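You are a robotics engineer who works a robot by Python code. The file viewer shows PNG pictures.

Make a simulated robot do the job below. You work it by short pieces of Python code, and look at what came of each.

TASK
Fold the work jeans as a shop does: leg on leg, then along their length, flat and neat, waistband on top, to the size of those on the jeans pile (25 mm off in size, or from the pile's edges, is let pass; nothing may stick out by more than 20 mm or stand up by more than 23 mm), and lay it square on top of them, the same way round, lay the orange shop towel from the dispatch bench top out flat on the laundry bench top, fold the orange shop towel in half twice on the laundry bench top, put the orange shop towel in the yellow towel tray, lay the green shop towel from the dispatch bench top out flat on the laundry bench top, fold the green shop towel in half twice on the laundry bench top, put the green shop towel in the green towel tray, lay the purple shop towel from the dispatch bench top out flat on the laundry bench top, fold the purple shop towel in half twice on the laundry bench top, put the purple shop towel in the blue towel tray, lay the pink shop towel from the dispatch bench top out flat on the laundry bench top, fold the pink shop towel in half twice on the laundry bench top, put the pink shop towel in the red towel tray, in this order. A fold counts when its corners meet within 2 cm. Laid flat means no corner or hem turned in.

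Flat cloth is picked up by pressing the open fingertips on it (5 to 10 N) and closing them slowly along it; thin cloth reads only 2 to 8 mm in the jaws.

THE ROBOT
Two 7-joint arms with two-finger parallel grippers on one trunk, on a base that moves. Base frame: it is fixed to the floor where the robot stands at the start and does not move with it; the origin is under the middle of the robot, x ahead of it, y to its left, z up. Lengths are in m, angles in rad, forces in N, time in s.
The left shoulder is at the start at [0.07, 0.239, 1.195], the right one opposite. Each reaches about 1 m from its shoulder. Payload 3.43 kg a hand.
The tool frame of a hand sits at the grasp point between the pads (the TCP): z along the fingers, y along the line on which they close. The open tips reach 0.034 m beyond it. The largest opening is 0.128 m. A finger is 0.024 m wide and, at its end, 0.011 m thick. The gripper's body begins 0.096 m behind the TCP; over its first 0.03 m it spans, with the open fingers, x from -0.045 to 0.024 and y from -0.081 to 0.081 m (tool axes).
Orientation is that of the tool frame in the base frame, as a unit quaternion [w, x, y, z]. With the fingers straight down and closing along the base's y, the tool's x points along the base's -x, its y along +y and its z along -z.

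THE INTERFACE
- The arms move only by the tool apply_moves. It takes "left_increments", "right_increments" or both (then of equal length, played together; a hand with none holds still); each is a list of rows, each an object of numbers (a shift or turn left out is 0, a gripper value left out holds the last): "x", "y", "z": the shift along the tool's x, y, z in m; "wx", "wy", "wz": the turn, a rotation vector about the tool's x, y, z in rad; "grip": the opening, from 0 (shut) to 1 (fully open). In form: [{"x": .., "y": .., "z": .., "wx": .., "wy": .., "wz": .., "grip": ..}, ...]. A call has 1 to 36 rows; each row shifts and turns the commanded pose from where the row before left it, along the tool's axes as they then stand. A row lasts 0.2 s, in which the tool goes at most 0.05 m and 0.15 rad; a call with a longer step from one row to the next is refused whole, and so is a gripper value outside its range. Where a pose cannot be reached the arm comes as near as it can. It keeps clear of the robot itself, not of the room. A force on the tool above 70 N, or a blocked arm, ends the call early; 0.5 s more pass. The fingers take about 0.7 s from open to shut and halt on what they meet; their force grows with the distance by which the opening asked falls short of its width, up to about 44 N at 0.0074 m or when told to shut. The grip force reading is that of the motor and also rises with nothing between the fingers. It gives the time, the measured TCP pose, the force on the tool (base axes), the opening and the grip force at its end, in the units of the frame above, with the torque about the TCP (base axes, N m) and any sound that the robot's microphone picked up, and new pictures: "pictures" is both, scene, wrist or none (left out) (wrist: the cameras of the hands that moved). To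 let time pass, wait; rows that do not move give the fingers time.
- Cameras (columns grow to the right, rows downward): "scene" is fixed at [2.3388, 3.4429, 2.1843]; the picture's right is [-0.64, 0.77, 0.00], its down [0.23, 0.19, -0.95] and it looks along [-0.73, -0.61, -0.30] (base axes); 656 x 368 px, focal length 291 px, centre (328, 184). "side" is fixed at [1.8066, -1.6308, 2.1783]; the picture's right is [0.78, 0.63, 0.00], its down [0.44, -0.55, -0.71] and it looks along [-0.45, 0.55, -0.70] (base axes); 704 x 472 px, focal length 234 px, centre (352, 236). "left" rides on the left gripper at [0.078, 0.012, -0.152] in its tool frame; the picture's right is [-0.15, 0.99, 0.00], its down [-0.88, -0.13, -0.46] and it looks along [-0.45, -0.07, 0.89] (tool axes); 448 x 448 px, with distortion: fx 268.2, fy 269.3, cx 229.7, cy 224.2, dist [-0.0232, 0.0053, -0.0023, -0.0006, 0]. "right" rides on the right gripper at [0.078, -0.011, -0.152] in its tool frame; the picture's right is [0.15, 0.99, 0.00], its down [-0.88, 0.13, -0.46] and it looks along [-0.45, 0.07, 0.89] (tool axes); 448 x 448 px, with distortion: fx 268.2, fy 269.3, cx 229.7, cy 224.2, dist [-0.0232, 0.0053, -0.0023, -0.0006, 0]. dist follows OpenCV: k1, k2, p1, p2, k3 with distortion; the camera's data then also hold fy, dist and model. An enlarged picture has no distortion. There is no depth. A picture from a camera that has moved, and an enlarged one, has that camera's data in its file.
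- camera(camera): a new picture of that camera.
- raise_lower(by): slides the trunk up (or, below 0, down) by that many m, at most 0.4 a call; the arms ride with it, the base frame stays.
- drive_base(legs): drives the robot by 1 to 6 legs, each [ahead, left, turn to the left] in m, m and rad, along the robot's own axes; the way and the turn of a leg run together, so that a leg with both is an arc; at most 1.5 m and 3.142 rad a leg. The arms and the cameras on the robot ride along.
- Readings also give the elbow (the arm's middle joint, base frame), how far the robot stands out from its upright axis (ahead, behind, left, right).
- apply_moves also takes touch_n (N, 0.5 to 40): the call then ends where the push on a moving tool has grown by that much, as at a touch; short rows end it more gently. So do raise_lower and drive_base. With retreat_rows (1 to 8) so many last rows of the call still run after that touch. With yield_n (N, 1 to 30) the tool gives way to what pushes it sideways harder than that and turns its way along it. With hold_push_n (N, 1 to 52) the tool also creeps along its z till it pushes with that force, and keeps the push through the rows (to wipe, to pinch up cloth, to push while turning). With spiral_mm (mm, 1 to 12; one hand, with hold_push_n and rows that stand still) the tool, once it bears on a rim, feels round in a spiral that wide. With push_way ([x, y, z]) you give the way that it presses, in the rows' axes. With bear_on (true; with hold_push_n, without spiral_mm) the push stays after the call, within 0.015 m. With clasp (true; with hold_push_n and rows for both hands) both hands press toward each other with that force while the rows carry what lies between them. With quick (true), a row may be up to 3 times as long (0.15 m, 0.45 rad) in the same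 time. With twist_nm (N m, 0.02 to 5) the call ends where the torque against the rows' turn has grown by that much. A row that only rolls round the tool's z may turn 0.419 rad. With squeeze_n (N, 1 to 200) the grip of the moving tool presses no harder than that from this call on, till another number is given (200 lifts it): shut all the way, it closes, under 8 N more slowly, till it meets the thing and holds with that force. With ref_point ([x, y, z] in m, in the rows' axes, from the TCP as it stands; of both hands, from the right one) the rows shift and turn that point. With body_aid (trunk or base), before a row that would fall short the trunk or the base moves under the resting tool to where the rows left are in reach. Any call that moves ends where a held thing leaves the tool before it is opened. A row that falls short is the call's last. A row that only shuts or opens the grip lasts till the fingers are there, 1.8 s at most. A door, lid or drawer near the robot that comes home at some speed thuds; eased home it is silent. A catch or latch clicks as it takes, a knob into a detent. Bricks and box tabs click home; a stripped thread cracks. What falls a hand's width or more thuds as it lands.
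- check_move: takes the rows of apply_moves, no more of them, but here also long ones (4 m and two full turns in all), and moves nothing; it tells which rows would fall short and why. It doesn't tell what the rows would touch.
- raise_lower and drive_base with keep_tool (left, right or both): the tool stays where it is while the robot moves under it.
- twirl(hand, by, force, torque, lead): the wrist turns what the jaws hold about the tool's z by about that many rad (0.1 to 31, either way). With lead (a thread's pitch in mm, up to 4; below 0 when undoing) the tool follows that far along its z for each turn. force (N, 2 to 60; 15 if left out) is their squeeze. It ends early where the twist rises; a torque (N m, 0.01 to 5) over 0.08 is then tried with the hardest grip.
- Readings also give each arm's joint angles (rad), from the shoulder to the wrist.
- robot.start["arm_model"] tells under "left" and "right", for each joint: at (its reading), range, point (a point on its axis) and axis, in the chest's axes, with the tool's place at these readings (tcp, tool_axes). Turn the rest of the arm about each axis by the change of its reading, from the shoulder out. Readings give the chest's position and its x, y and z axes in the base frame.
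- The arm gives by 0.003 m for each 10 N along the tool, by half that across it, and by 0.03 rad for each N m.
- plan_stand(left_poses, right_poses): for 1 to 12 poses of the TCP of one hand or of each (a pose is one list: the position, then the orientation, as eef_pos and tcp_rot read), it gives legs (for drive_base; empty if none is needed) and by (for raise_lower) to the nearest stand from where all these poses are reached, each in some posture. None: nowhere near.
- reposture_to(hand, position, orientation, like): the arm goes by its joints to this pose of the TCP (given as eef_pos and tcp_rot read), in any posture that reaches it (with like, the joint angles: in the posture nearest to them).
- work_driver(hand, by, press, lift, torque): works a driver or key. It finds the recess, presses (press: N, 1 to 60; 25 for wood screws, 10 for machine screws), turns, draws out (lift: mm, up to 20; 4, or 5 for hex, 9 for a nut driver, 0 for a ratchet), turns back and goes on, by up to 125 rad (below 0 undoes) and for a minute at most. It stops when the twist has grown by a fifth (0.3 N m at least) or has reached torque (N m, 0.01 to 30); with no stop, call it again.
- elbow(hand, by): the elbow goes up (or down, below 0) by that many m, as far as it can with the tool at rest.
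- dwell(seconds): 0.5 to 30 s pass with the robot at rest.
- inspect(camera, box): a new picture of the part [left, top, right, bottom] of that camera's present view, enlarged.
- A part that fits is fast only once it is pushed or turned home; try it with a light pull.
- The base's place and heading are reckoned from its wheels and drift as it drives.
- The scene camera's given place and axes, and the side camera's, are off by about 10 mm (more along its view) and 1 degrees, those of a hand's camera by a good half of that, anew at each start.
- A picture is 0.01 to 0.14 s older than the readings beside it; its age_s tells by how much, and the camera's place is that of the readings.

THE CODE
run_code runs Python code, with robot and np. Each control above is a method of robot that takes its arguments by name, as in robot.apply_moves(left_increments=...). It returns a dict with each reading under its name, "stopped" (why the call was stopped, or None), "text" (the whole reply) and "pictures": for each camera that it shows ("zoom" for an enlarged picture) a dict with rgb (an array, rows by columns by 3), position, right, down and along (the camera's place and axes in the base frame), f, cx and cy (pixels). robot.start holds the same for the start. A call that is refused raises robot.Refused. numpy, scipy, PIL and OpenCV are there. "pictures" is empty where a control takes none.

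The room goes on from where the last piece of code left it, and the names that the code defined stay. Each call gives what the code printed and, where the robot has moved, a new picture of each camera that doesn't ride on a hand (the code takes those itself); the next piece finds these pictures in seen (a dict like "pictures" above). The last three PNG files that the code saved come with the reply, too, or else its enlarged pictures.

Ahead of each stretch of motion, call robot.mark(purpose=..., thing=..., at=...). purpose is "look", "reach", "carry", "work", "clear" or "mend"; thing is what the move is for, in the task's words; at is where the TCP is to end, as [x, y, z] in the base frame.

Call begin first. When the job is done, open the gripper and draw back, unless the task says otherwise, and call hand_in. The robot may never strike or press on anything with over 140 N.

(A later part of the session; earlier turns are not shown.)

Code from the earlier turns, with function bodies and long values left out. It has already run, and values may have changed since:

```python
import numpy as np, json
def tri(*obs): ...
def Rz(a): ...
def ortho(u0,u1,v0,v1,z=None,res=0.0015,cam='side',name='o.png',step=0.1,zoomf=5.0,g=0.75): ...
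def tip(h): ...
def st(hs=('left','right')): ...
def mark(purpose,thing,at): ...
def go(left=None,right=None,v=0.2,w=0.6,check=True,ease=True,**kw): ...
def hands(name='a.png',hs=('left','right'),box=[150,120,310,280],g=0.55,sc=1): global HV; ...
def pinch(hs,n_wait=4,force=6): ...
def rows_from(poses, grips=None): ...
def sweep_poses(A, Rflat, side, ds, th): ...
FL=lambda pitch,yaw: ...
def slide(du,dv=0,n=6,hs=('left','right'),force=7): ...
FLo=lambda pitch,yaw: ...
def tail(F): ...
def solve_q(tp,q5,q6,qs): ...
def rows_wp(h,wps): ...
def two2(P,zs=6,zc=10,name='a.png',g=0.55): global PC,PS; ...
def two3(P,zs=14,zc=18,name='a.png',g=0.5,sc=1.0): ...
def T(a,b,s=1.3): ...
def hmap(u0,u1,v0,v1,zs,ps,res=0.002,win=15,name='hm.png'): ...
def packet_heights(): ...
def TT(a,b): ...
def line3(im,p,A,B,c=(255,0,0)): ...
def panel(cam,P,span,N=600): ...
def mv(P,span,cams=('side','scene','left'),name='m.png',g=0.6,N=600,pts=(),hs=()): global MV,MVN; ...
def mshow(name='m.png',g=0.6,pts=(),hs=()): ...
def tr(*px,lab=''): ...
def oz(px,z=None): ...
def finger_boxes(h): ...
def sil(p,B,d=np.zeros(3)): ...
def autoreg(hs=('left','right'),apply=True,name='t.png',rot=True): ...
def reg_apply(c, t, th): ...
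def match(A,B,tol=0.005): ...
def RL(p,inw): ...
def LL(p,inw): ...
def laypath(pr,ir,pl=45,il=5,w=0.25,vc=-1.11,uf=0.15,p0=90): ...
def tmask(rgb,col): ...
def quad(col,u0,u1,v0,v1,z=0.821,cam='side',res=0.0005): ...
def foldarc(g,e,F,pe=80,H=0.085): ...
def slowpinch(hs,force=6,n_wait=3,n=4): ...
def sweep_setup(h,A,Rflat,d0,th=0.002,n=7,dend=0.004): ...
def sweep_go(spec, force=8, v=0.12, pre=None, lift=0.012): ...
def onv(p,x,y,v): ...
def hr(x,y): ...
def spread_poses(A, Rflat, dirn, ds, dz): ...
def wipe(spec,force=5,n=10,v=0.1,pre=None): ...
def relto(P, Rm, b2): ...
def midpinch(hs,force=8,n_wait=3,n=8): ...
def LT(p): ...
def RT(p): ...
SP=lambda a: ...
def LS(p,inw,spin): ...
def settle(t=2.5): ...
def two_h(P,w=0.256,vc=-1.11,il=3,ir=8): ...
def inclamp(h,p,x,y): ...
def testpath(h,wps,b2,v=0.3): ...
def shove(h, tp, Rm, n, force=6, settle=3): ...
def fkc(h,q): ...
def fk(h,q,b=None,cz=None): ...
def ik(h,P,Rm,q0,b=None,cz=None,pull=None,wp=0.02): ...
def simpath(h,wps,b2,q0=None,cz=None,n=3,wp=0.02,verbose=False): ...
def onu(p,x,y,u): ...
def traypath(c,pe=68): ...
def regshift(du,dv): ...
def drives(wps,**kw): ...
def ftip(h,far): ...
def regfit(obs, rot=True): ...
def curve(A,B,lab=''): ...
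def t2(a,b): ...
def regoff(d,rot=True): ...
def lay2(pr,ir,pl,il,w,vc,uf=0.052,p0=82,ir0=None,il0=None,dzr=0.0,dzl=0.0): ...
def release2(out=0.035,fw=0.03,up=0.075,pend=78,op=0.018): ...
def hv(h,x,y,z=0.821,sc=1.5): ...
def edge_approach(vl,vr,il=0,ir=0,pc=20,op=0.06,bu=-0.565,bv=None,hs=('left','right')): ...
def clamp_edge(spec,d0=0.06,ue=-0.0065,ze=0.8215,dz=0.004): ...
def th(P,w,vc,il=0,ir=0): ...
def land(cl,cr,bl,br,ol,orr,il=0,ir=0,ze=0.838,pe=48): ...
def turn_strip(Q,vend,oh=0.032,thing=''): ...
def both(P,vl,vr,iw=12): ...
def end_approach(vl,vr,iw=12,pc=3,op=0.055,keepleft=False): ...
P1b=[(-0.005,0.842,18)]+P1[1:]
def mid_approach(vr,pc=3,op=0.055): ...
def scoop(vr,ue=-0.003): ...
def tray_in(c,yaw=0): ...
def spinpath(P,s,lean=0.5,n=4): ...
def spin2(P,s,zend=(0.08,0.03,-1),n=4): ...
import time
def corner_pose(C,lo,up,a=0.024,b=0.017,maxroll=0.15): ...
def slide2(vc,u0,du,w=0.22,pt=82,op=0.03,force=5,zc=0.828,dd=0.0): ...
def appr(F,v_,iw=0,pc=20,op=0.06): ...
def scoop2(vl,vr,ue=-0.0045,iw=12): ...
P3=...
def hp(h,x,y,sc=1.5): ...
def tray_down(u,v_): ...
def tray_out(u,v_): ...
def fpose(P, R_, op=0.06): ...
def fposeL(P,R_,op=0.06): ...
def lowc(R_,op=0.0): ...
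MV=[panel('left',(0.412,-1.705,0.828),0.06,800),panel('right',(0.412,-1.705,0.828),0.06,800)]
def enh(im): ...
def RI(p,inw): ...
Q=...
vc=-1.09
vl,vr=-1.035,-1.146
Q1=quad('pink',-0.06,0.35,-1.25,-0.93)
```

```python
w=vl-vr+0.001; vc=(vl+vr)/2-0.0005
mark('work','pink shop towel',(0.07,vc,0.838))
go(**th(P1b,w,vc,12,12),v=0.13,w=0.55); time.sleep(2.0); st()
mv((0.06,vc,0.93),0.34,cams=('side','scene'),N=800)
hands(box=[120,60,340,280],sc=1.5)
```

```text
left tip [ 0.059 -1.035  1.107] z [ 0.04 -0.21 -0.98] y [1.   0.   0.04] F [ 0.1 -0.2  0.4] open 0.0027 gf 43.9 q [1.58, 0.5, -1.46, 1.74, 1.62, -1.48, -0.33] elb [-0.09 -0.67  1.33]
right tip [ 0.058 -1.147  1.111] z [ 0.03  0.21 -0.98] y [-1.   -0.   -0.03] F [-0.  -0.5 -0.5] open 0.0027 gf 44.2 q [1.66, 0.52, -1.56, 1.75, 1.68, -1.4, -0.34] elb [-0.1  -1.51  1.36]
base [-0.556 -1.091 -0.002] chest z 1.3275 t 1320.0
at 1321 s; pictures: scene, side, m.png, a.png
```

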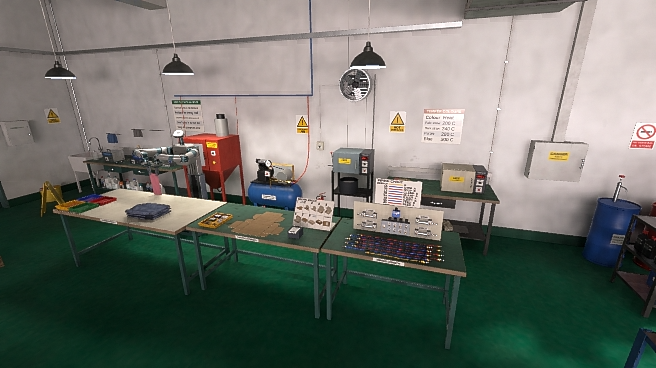

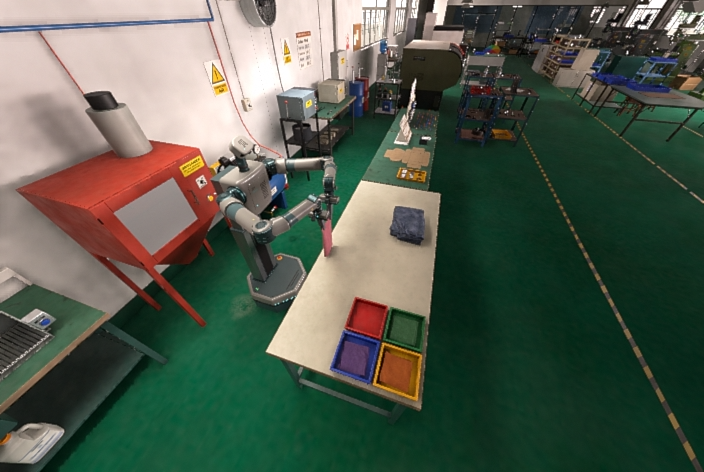

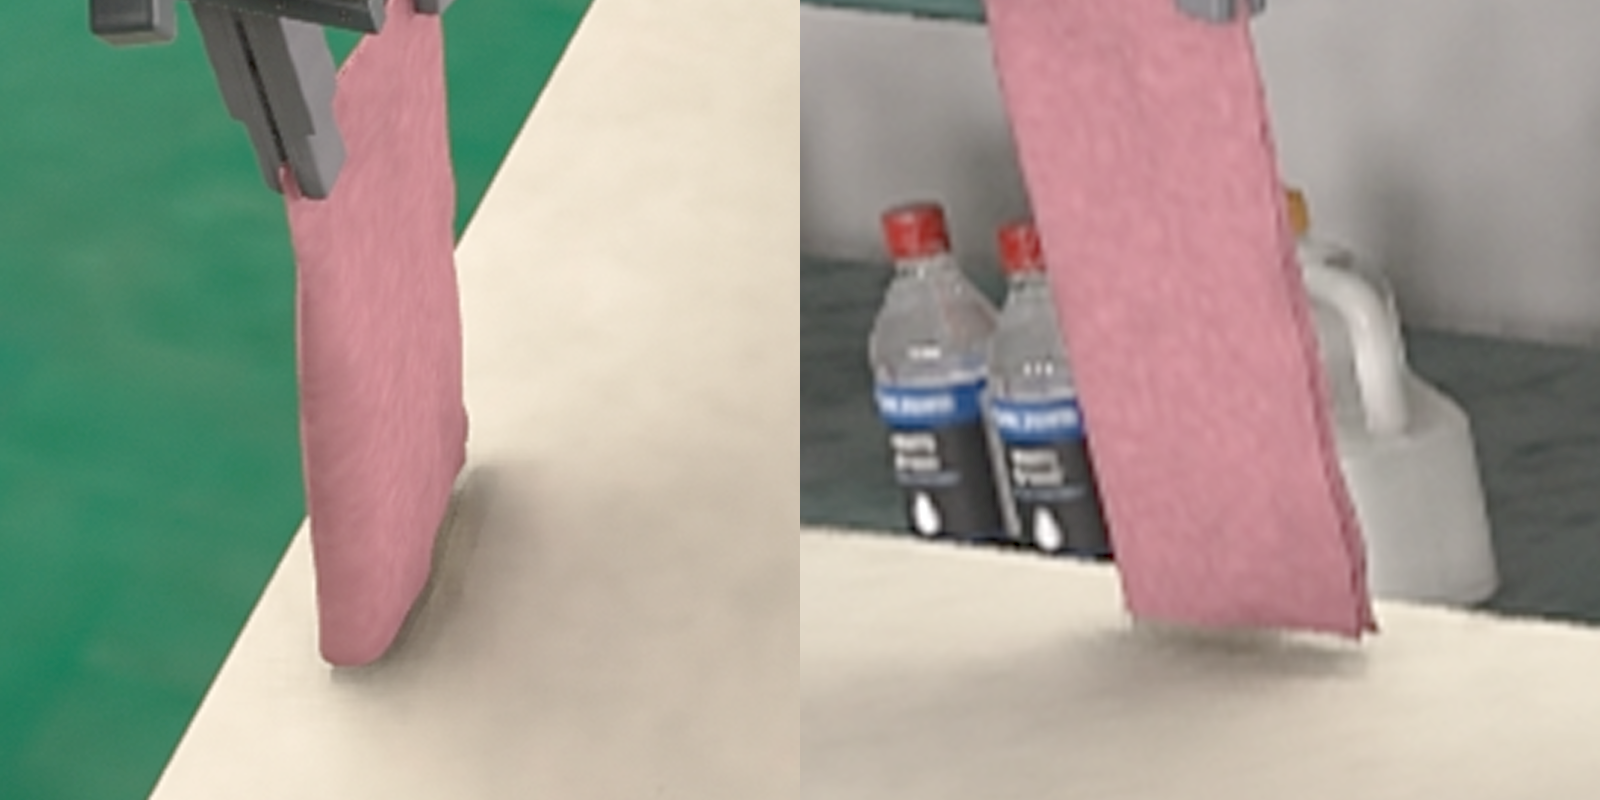

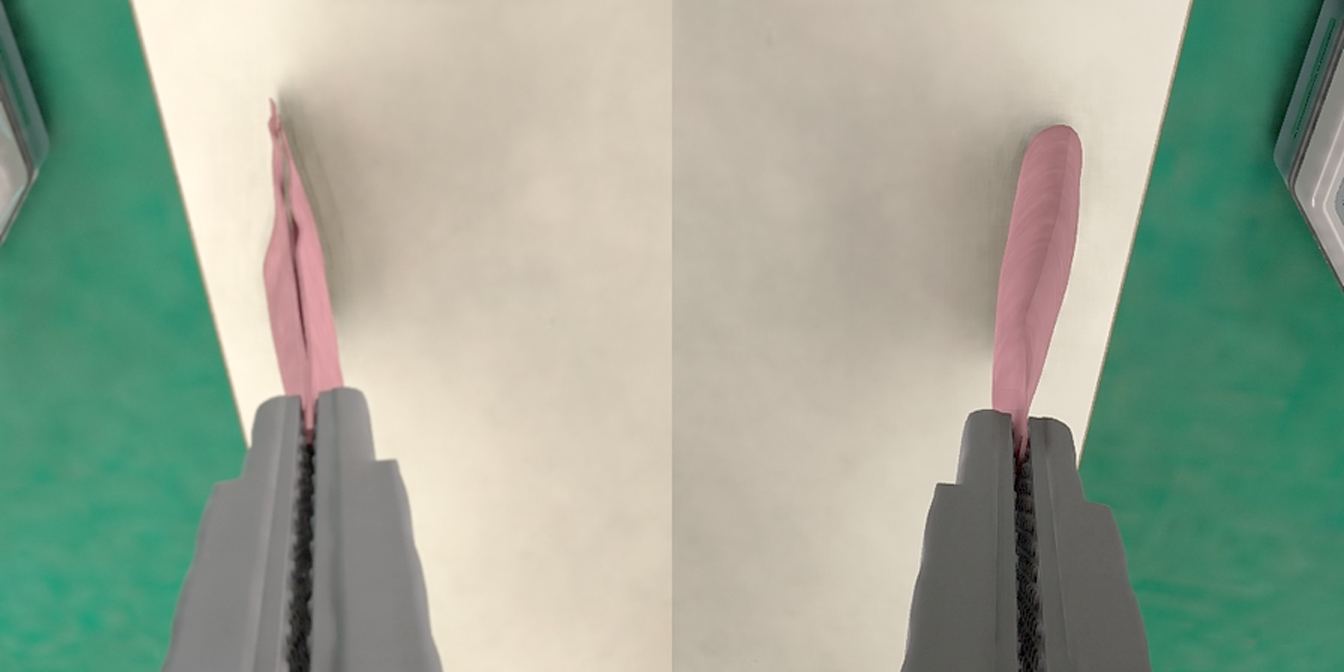

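```python
go(**th(P3,w,vc,12,12),v=0.09,w=0.55); st()
mv((0.12,vc,0.86),0.34,cams=('side','scene'),N=800)
hands(box=[0,40,448,448],sc=1.5)
```

```text
left tip [ 0.227 -1.037  0.944] z [ 0.07 -0.21 -0.98] y [ 1.   -0.01  0.08] F [ 0.6 -0.9  0.3] open 0.0027 gf 44.0 q [1.38, 0.23, -1.5, 0.96, 1.51, -1.28, -0.87] elb [-0.07 -0.78  1.25]
right tip [ 0.228 -1.146  0.944] z [ 0.08  0.21 -0.97] y [-1.    0.   -0.09] F [-0.2 -0.6  0.1] open 0.0027 gf 43.9 q [1.42, 0.26, -1.6, 0.99, 1.59, -1.22, -0.86] elb [-0.07 -1.41  1.26]
base [-0.556 -1.091 -0.002] chest z 1.3246 t 1327.7
at 1328 s; pictures: scene, side, m.png, a.png
```

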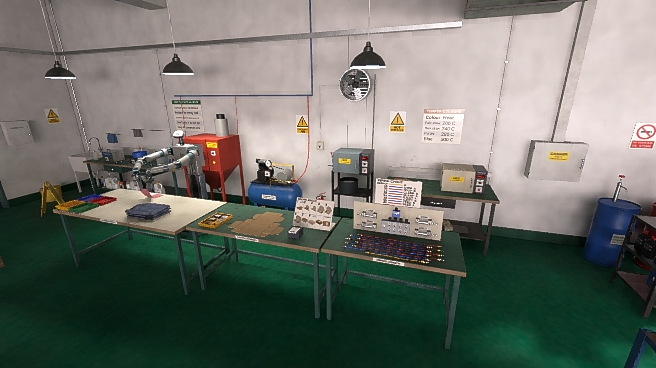

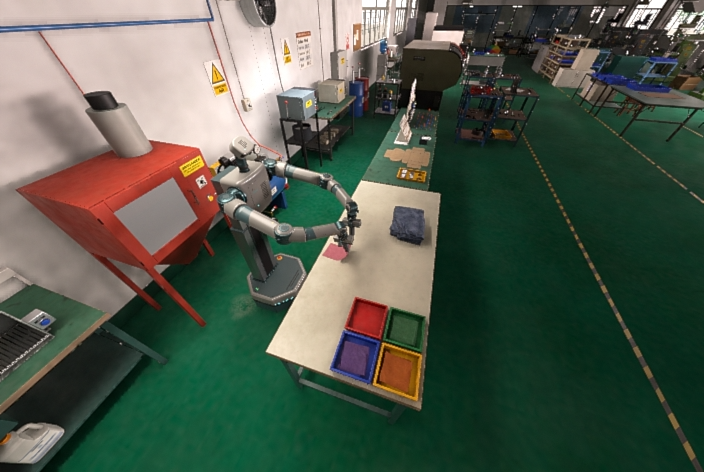

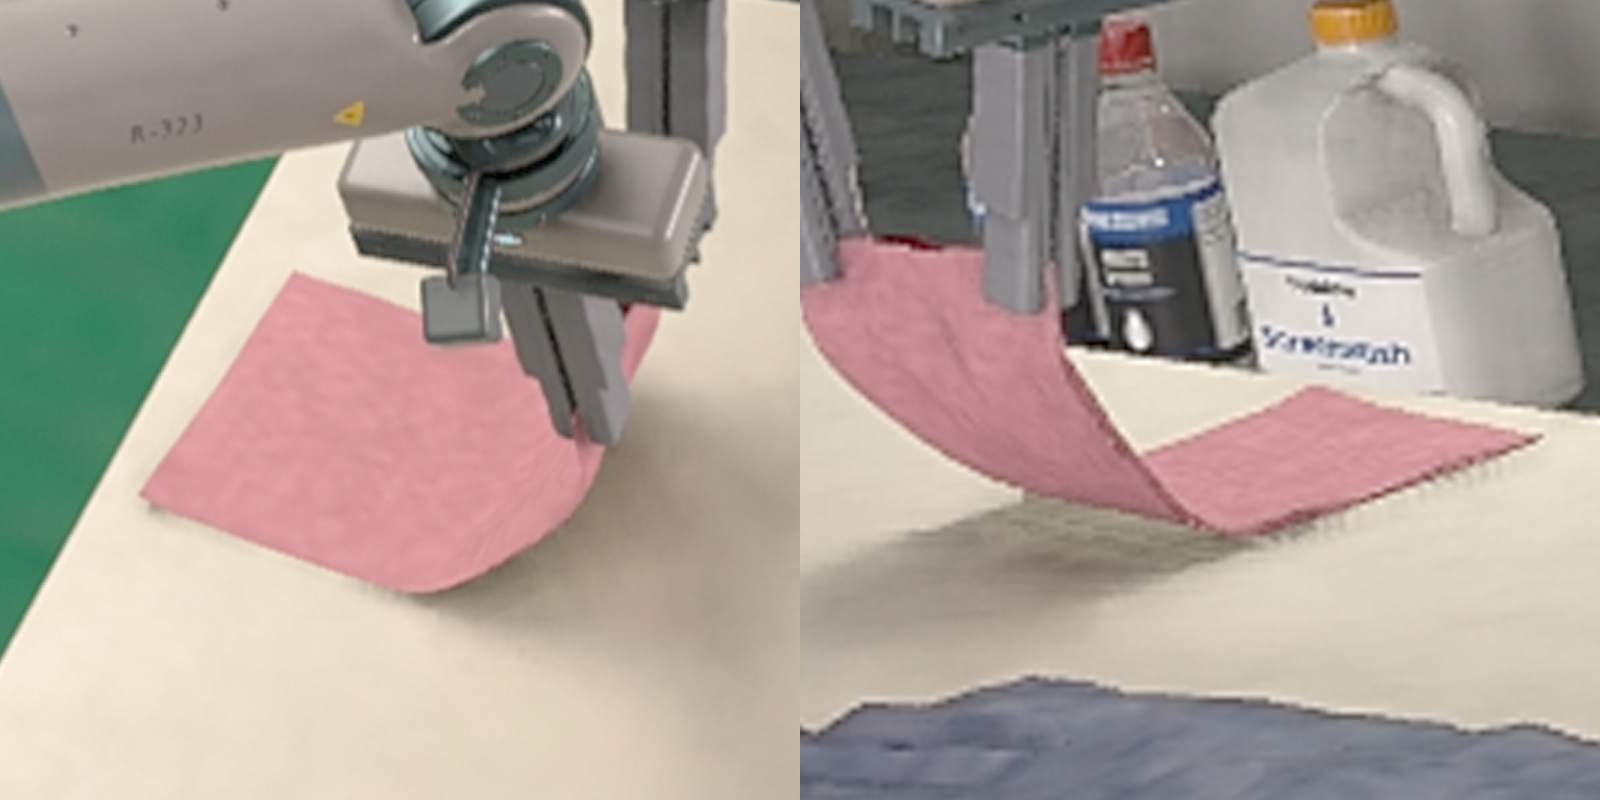

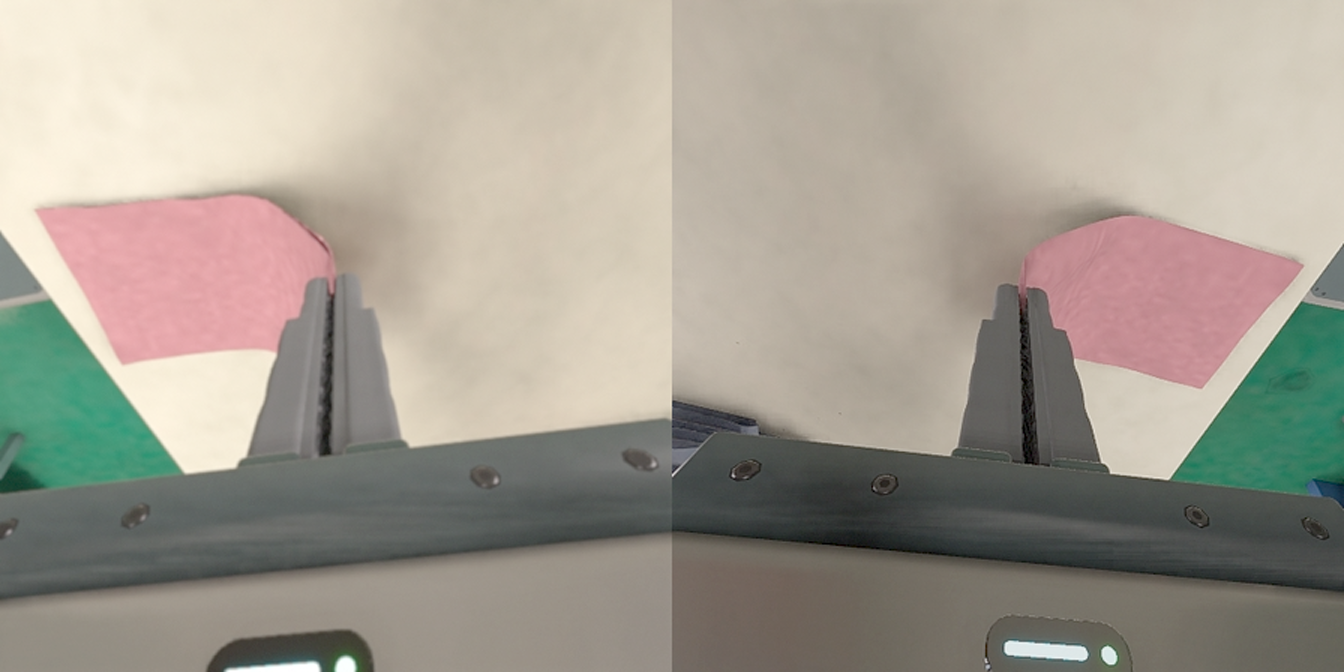

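```python
z=0.823
print('left corner',np.round([hv('left',36,209,z),hv('right',1203,388,z),oz((294,271),z),oz((1543,437),z)],4))
print('right corner',np.round([hv('left',123,365,z),hv('right',1303,264,z),oz((140,494),z),oz((1312,385),z)],4))
print('left side',np.round([hv('left',130,201,z),hv('left',220,196,z)],4))
print('right side',np.round([hv('right',1230,243,z),hv('right',1160,220,z),oz((260,543),z),oz((380,586),z)],4))
```

```text
left corner [[ 0.0367 -1.0021  0.823 ]
 [ 0.033  -1.0036  0.823 ]
 [ 0.0334 -1.0009  0.823 ]
 [ 0.0355 -1.0015  0.823 ]]
right corner [[ 0.0233 -1.1494  0.823 ]
 [ 0.0208 -1.1474  0.823 ]
 [ 0.0196 -1.1447  0.823 ]
 [ 0.014  -1.1554  0.823 ]]
left side [[ 0.0997 -1.0084  0.823 ]
 [ 0.1609 -1.0164  0.823 ]]
right side [[ 0.0801 -1.1527  0.823 ]
 [ 0.1364 -1.1598  0.823 ]
 [ 0.0788 -1.1545  0.823 ]
 [ 0.1355 -1.1611  0.823 ]]
at 1328 s; pictures: none, as the robot has not moved
```

```python
ya=-6; Z=Rz(np.radians(ya))
E={'left':np.array([0.0535,-1.0222]),'right':np.array([0.044,-1.1342])}
W={}
for h,F in (('left',LL),('right',RL)):
    t=tip(h); W[h]=[]
    for s,z,p in ((0.2,0.928,78),(0.55,0.897,62),(0.86,0.86,52),(1,0.839,48)):
        xy=t[:2]+s*(E[h]-t[:2]); W[h].append(((xy[0],xy[1],z),Rz(np.radians(ya*min(1,s*1.8)))@F(p,12),None))
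go(**W,v=0.09,w=0.5); st()
hands(box=[120,110,340,330],sc=1.5)
mv((0.10,-1.08,0.83),0.28,cams=('side','scene'),N=800)
```

```text
left tip [ 0.057 -1.023  0.841] z [ 0.63 -0.28 -0.72] y [ 0.74 -0.07  0.67] F [ 0.  -1.4 -0.2] open 0.0027 gf 44.3 q [0.99, 0.62, -1.67, 1.99, 0.2, -1.07, -0.04] elb [-0.19 -0.63  1.12]
right tip [ 0.044 -1.136  0.839] z [ 0.67  0.13 -0.73] y [-0.74  0.08 -0.67] F [ 0.1 -0.  -0.6] open 0.0027 gf 44.2 q [1.12, 0.47, -1.88, 2.0, 0.18, -1.32, 0.34] elb [-0.13 -1.49  1.14]
base [-0.556 -1.091 -0.002] chest z 1.3241 t 1331.4
at 1331 s; pictures: scene, side, a.png, m.png
```

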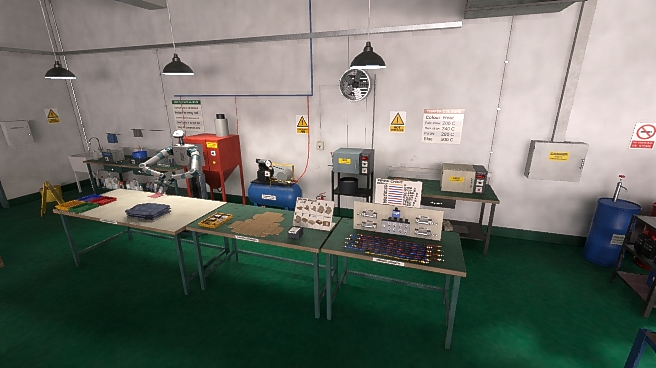

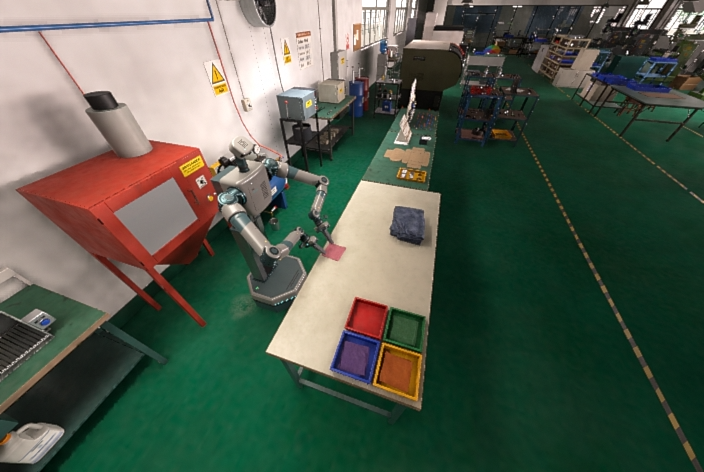

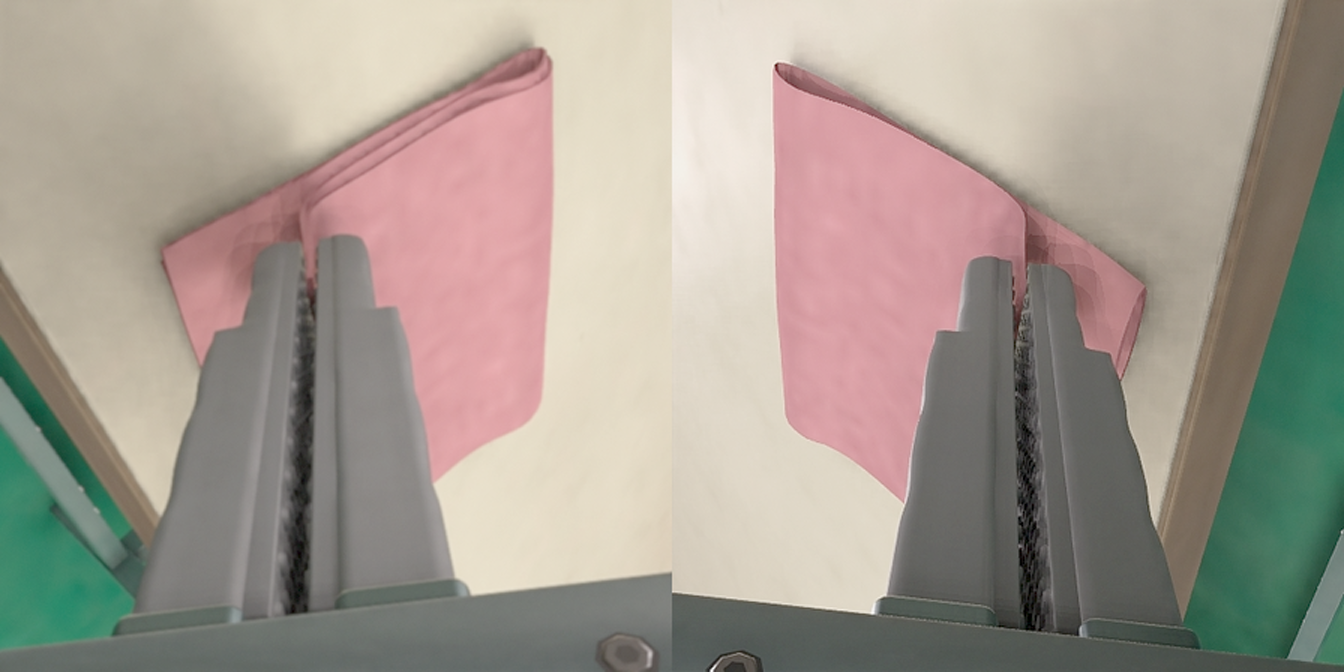

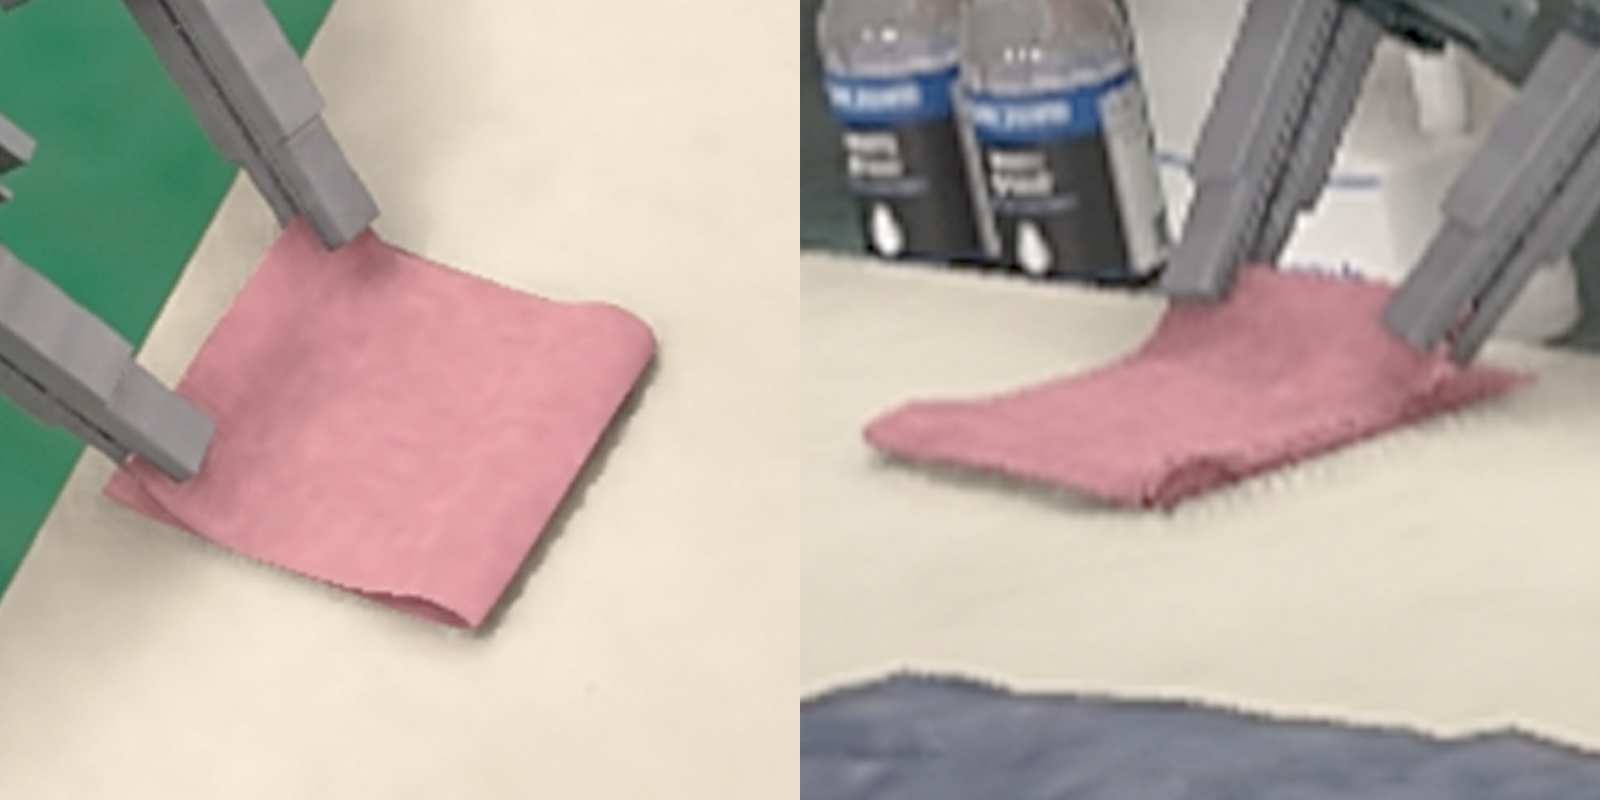

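```python
print(np.round([hv('left',163,248,0.823),hv('left',162,262,0.821),hv('right',1146,288,0.823),oz((104,491),0.823),hv('left',548,48,0.826),hv('right',775,65,0.826),oz((476,626),0.826)],4))
print(np.round(tip('left'),4),np.round(tip('right'),4))
tr((131,456),(1,1)) if False else None
print('held right corner',np.round(tri((MV[0],131,456),(HV['right'],(1018-672)/1.5,342/1.5))[0],4))
```

```text
[[ 0.0359 -1.0033  0.823 ]
 [ 0.035  -1.0076  0.821 ]
 [ 0.0156 -1.1451  0.823 ]
 [ 0.0149 -1.145   0.823 ]
 [ 0.1795 -1.0213  0.826 ]
 [ 0.164  -1.1627  0.826 ]
 [ 0.1595 -1.1647  0.826 ]]
[ 0.0572 -1.0226  0.8414] [ 0.0441 -1.1357  0.8389]
held right corner [ 0.0277 -1.1419  0.851 ]
at 1331 s; pictures: none, as the robot has not moved
```

```python
mark('clear','pink shop towel',(0.08,-1.08,0.914))
release2(); st()
hands(box=[60,100,400,440],sc=1.5)
mv((0.09,-1.08,0.83),0.26,cams=('side','scene'),N=800)
```

```text
left tip [ 0.085 -1.004  0.915] z [ 0.21 -0.   -0.98] y [0.98 0.   0.21] F [1.7 0.2 0.7] open 0.03 gf 0.1 q [1.31, 0.45, -1.59, 1.73, 1.11, -1.42, -0.26] elb [-0.1  -0.69  1.22]
right tip [ 0.075 -1.154  0.915] z [ 0.21  0.   -0.98] y [-0.98 -0.   -0.21] F [-0.4  0.2  0.2] open 0.0293 gf 0.1 q [1.44, 0.41, -1.77, 1.74, 1.18, -1.3, -0.16] elb [-0.09 -1.47  1.26]
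base [-0.556 -1.091 -0.002] chest z 1.3232 t 1334.1
at 1334 s; pictures: scene, side, a.png, m.png
```

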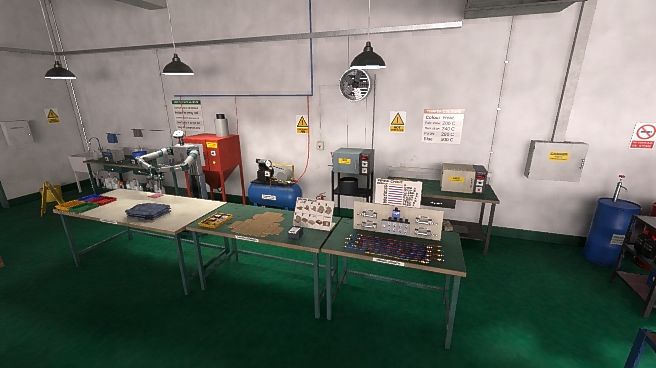

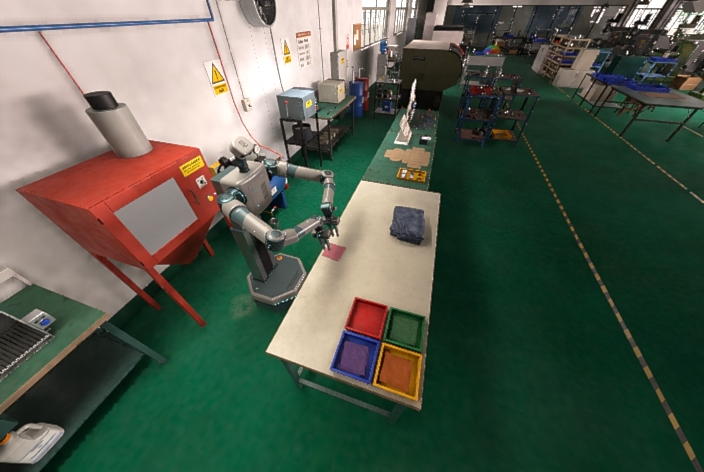

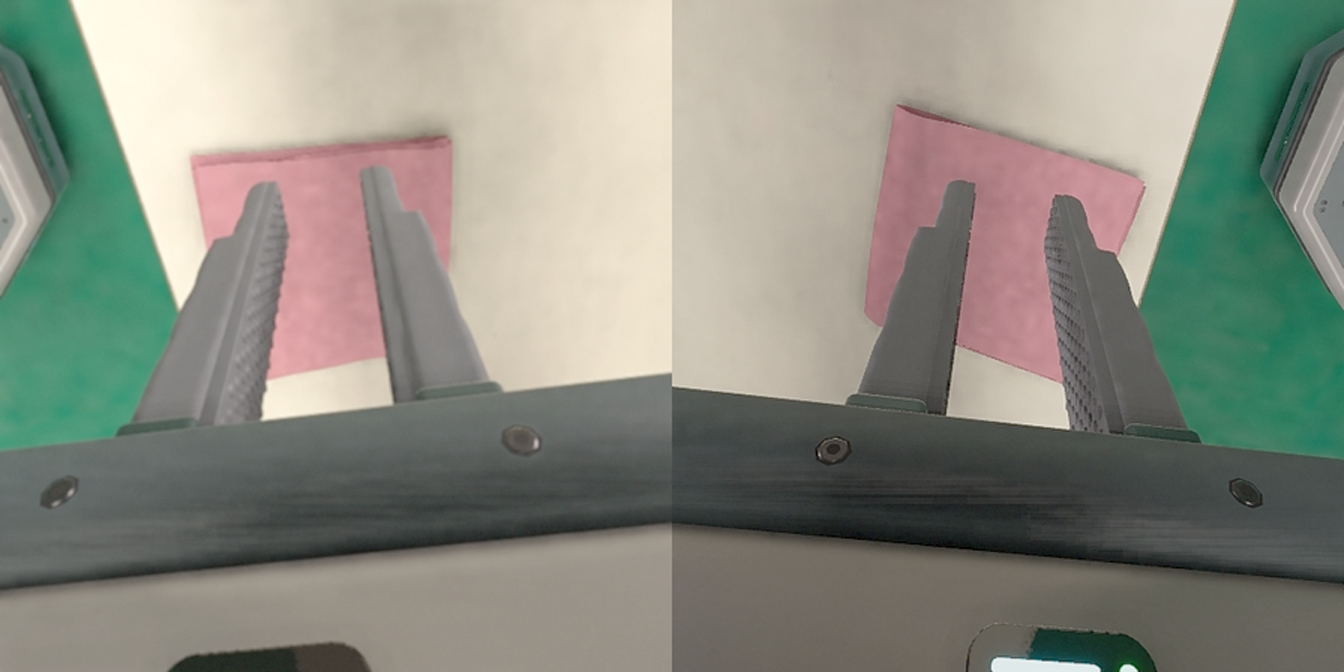

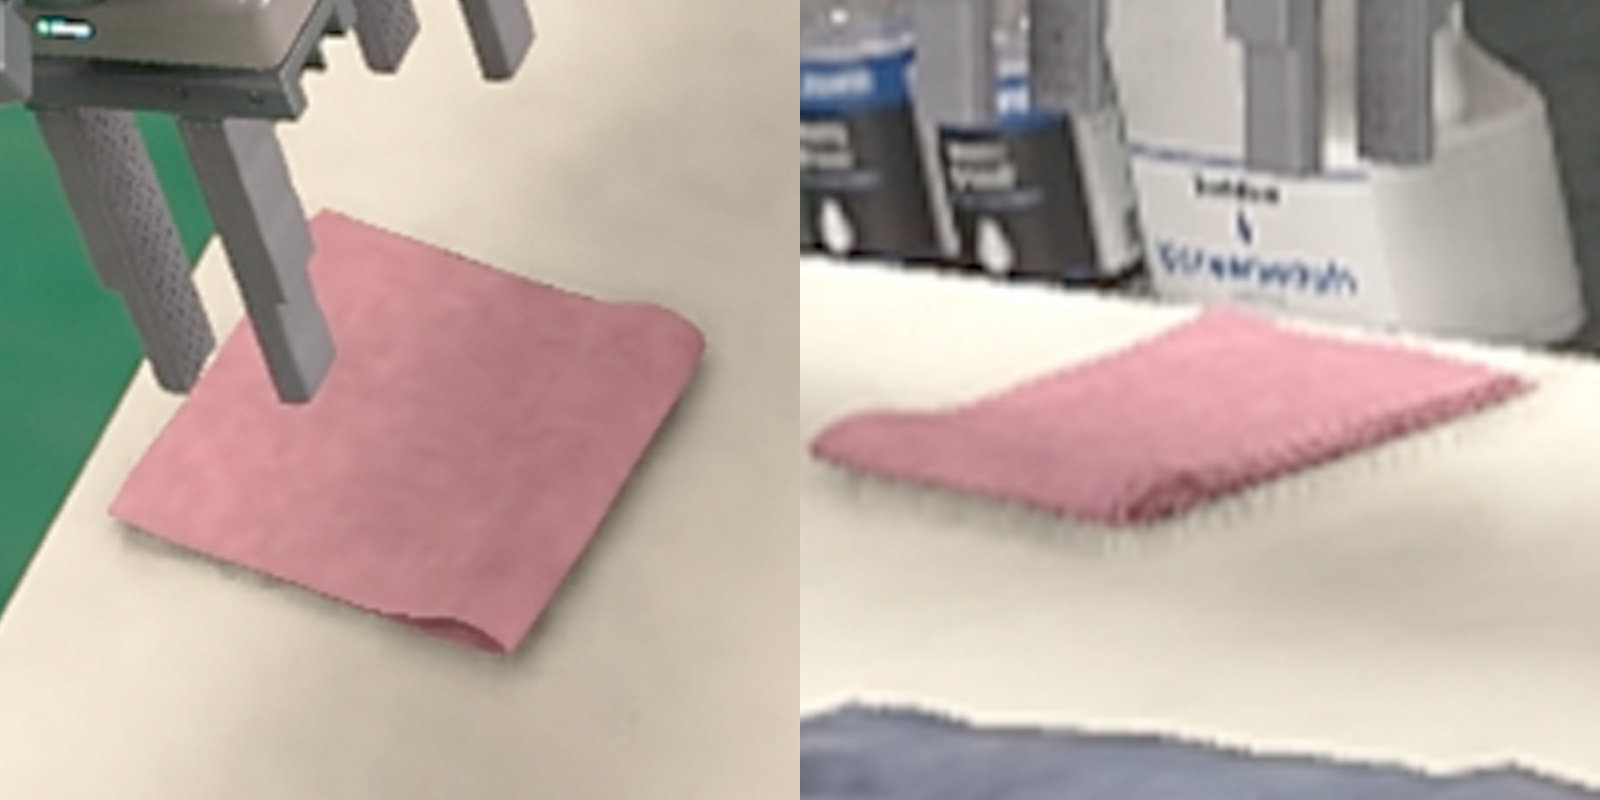

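```python
z=0.824
NL=(hv('left',191,155,0.822)+hv('left',194,166,0.826))/2; NR=hv('right',1143,182,z); FRc=hv('right',897,104,0.826); FLc=hv('left',449,139,0.826)
print(np.round([hv('left',191,155,0.823),hv('left',194,166,0.826),NR,FRc,FLc],4))
C=(NL+NR+FRc+FLc)/4; e=(NL+FLc-NR-FRc); ya=np.degrees(np.arctan2(e[1],e[0]))-90; e2=NL-NR; ya2=np.degrees(np.arctan2(e2[1],e2[0]))-90
Nm=(NL+NR)/2; print(np.round(C,4),ya,ya2,np.round(Nm,4))
d=np.array([np.cos(np.radians(ya)),np.sin(np.radians(ya)),0]); T=Nm+0.08*d; vc=-1.09
mark('reach','pink shop towel',(T[0],T[1],0.825))
go(left=[((0.06,vc+0.15,0.915),LL(74,3),0.04),((0.02,vc+0.19,0.90),LL(65,6),0.055),((0.0,vc+0.19,0.89),LL(60,6),0.06)],
   right=[((T[0]-0.012,T[1]-0.04,0.895),FL(85,ya/2),0.045),((T[0],T[1],0.86),FL(90,ya),0.06),((T[0],T[1],0.830),FL(90,ya),0.06)],v=0.12,w=0.6)
mark('work','pink shop towel',(0.055,vc,0.824))
shove('right',(0.08-0.025,vc),FL(90,0),5)
print(quad('pink',-0.06,0.25,-1.25,-0.93,z=0.825))
ortho(-0.08,0.2,-1.23,-0.95,z=0.825,res=0.0004,step=0.05)
hands(box=[20,40,428,448],sc=1.5)
```

```text
[[ 0.0348 -0.9996  0.823 ]
 [ 0.035  -1.0047  0.826 ]
 [ 0.0178 -1.1502  0.824 ]
 [ 0.1587 -1.1649  0.826 ]
 [ 0.1746 -1.0184  0.826 ]]
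[ 0.0965 -1.084   0.825 ] -6.394760590451156 -6.580555499119853 [ 0.0263 -1.0763  0.824 ]
F [0.3 0.7 5.6] T [-0.01 -0.15 -0.02] tip [ 0.056  -1.0886  0.8244]
{'FL': array([ 0.114, -1.012]), 'FR': array([ 0.10741667, -1.15916667]), 'NR': array([-0.01866667, -1.16766667]), 'NL': array([-0.00691667, -1.0165    ])}
at 1339 s; pictures: scene, side, o.png, a.png
```

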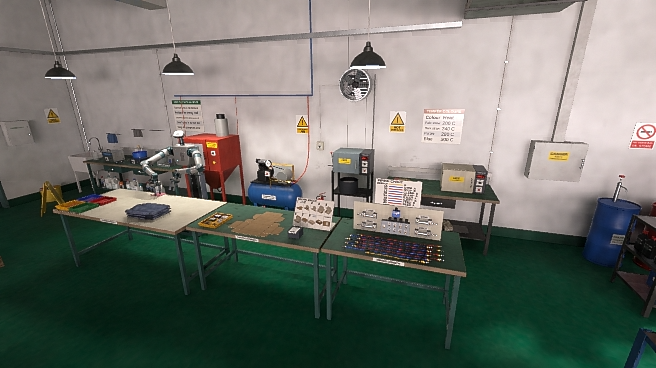

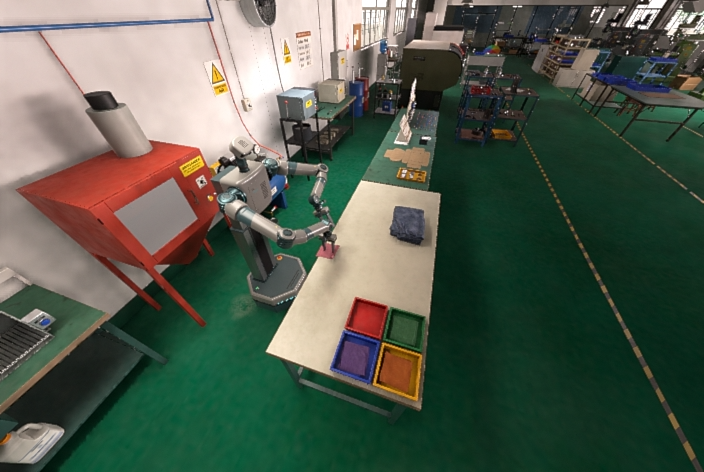

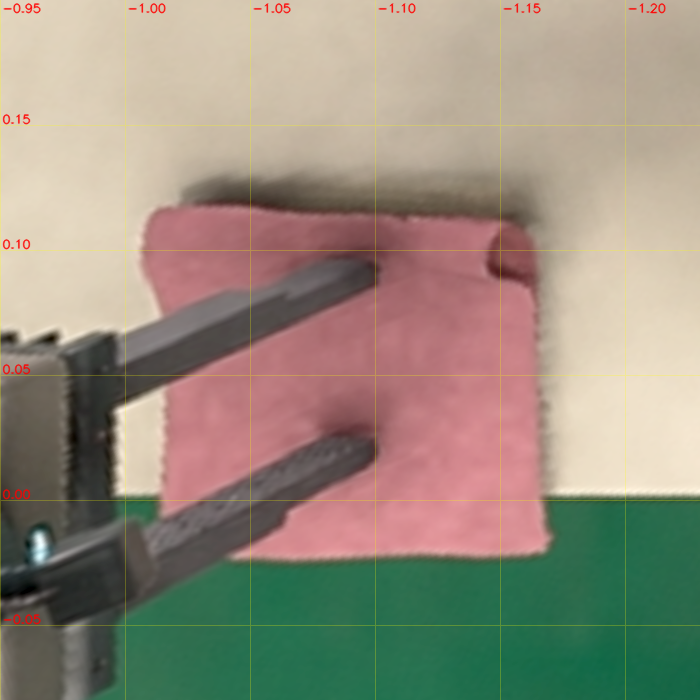

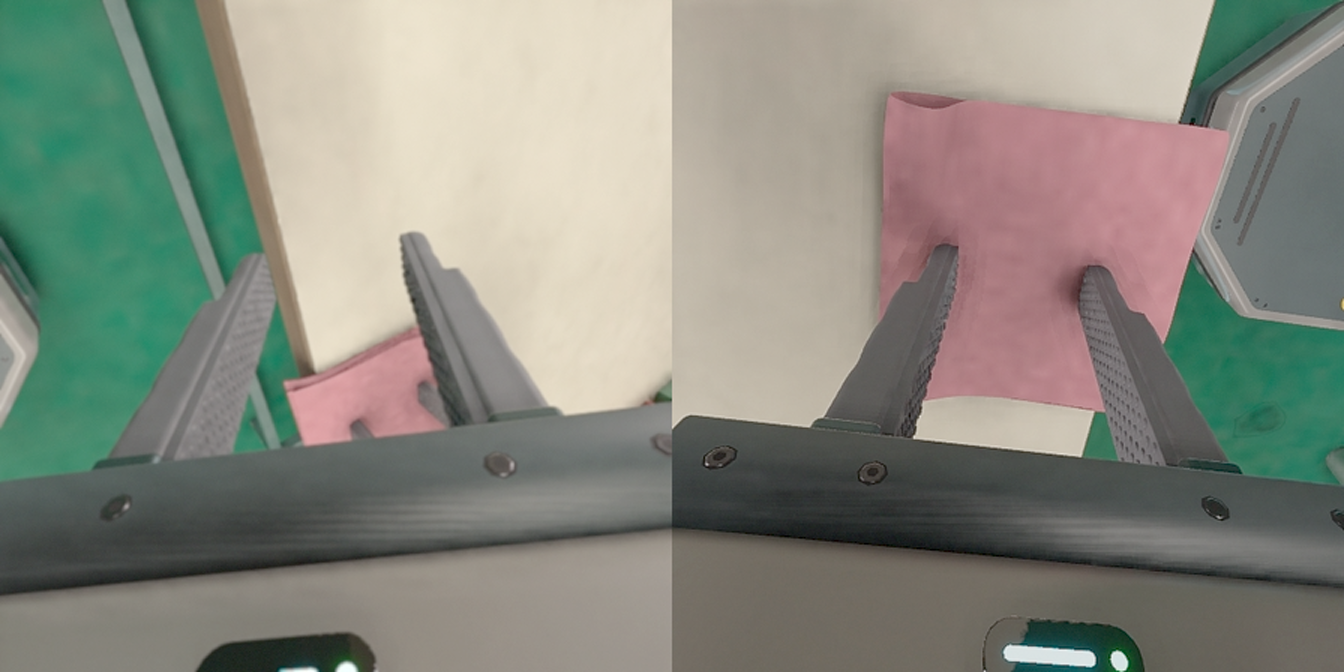

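```python
vl,vr=-1.036,-1.147; iw=12; pc=3; op=0.055
mark('reach','pink shop towel',(-0.005,-1.091,0.828))
t=tip('right'); tl=tip('left')
WR=[(t+[0,0,0.022],FL(88,0),0.06),((0.02,vr+0.01,0.88),RL(68,5),op),((-0.04,vr,0.873),RL(34,10),op),((-0.053,vr,0.836),RL(pc+7,iw),op),((-0.04,vr,0.824),RL(pc,iw),op),((-0.012,vr,0.821),RL(pc,iw),op)]
WL=[(tl+[0,-0.005,0],None,None),((-0.02,vl+0.07,0.885),LL(50,8),op),((-0.045,vl+0.02,0.87),LL(30,10),op),((-0.053,vl,0.836),LL(pc+7,iw),op),((-0.04,vl,0.824),LL(pc,iw),op),((-0.012,vl,0.821),LL(pc,iw),op)]
go(left=WL,right=WR,v=0.13,w=0.55); st()
hands(box=[110,110,350,350],sc=1.5)
mv((0.03,vc,0.82),0.24,cams=('side','scene'),N=700)
```

```text
left tip [-0.009 -1.039  0.823] z [ 0.98 -0.21 -0.05] y [ 0.05 -0.    1.  ] F [ 0.4 -0.7 -1. ] open 0.0546 gf 0.0 q [0.68, 0.45, -1.97, 1.74, -1.03, -1.5, 0.45] elb [-0.25 -0.69  1.01]
right tip [-0.013 -1.149  0.818] z [ 0.97  0.22 -0.06] y [-0.06  0.   -1.  ] F [ 0.   0.9 -0.5] open 0.0552 gf 0.1 q [0.74, 0.44, -2.08, 1.74, -0.98, -1.57, 0.52] elb [-0.23 -1.49  1.02]
base [-0.556 -1.091 -0.002] chest z 1.3253 t 1342.9
at 1343 s; pictures: scene, side, a.png, m.png
```

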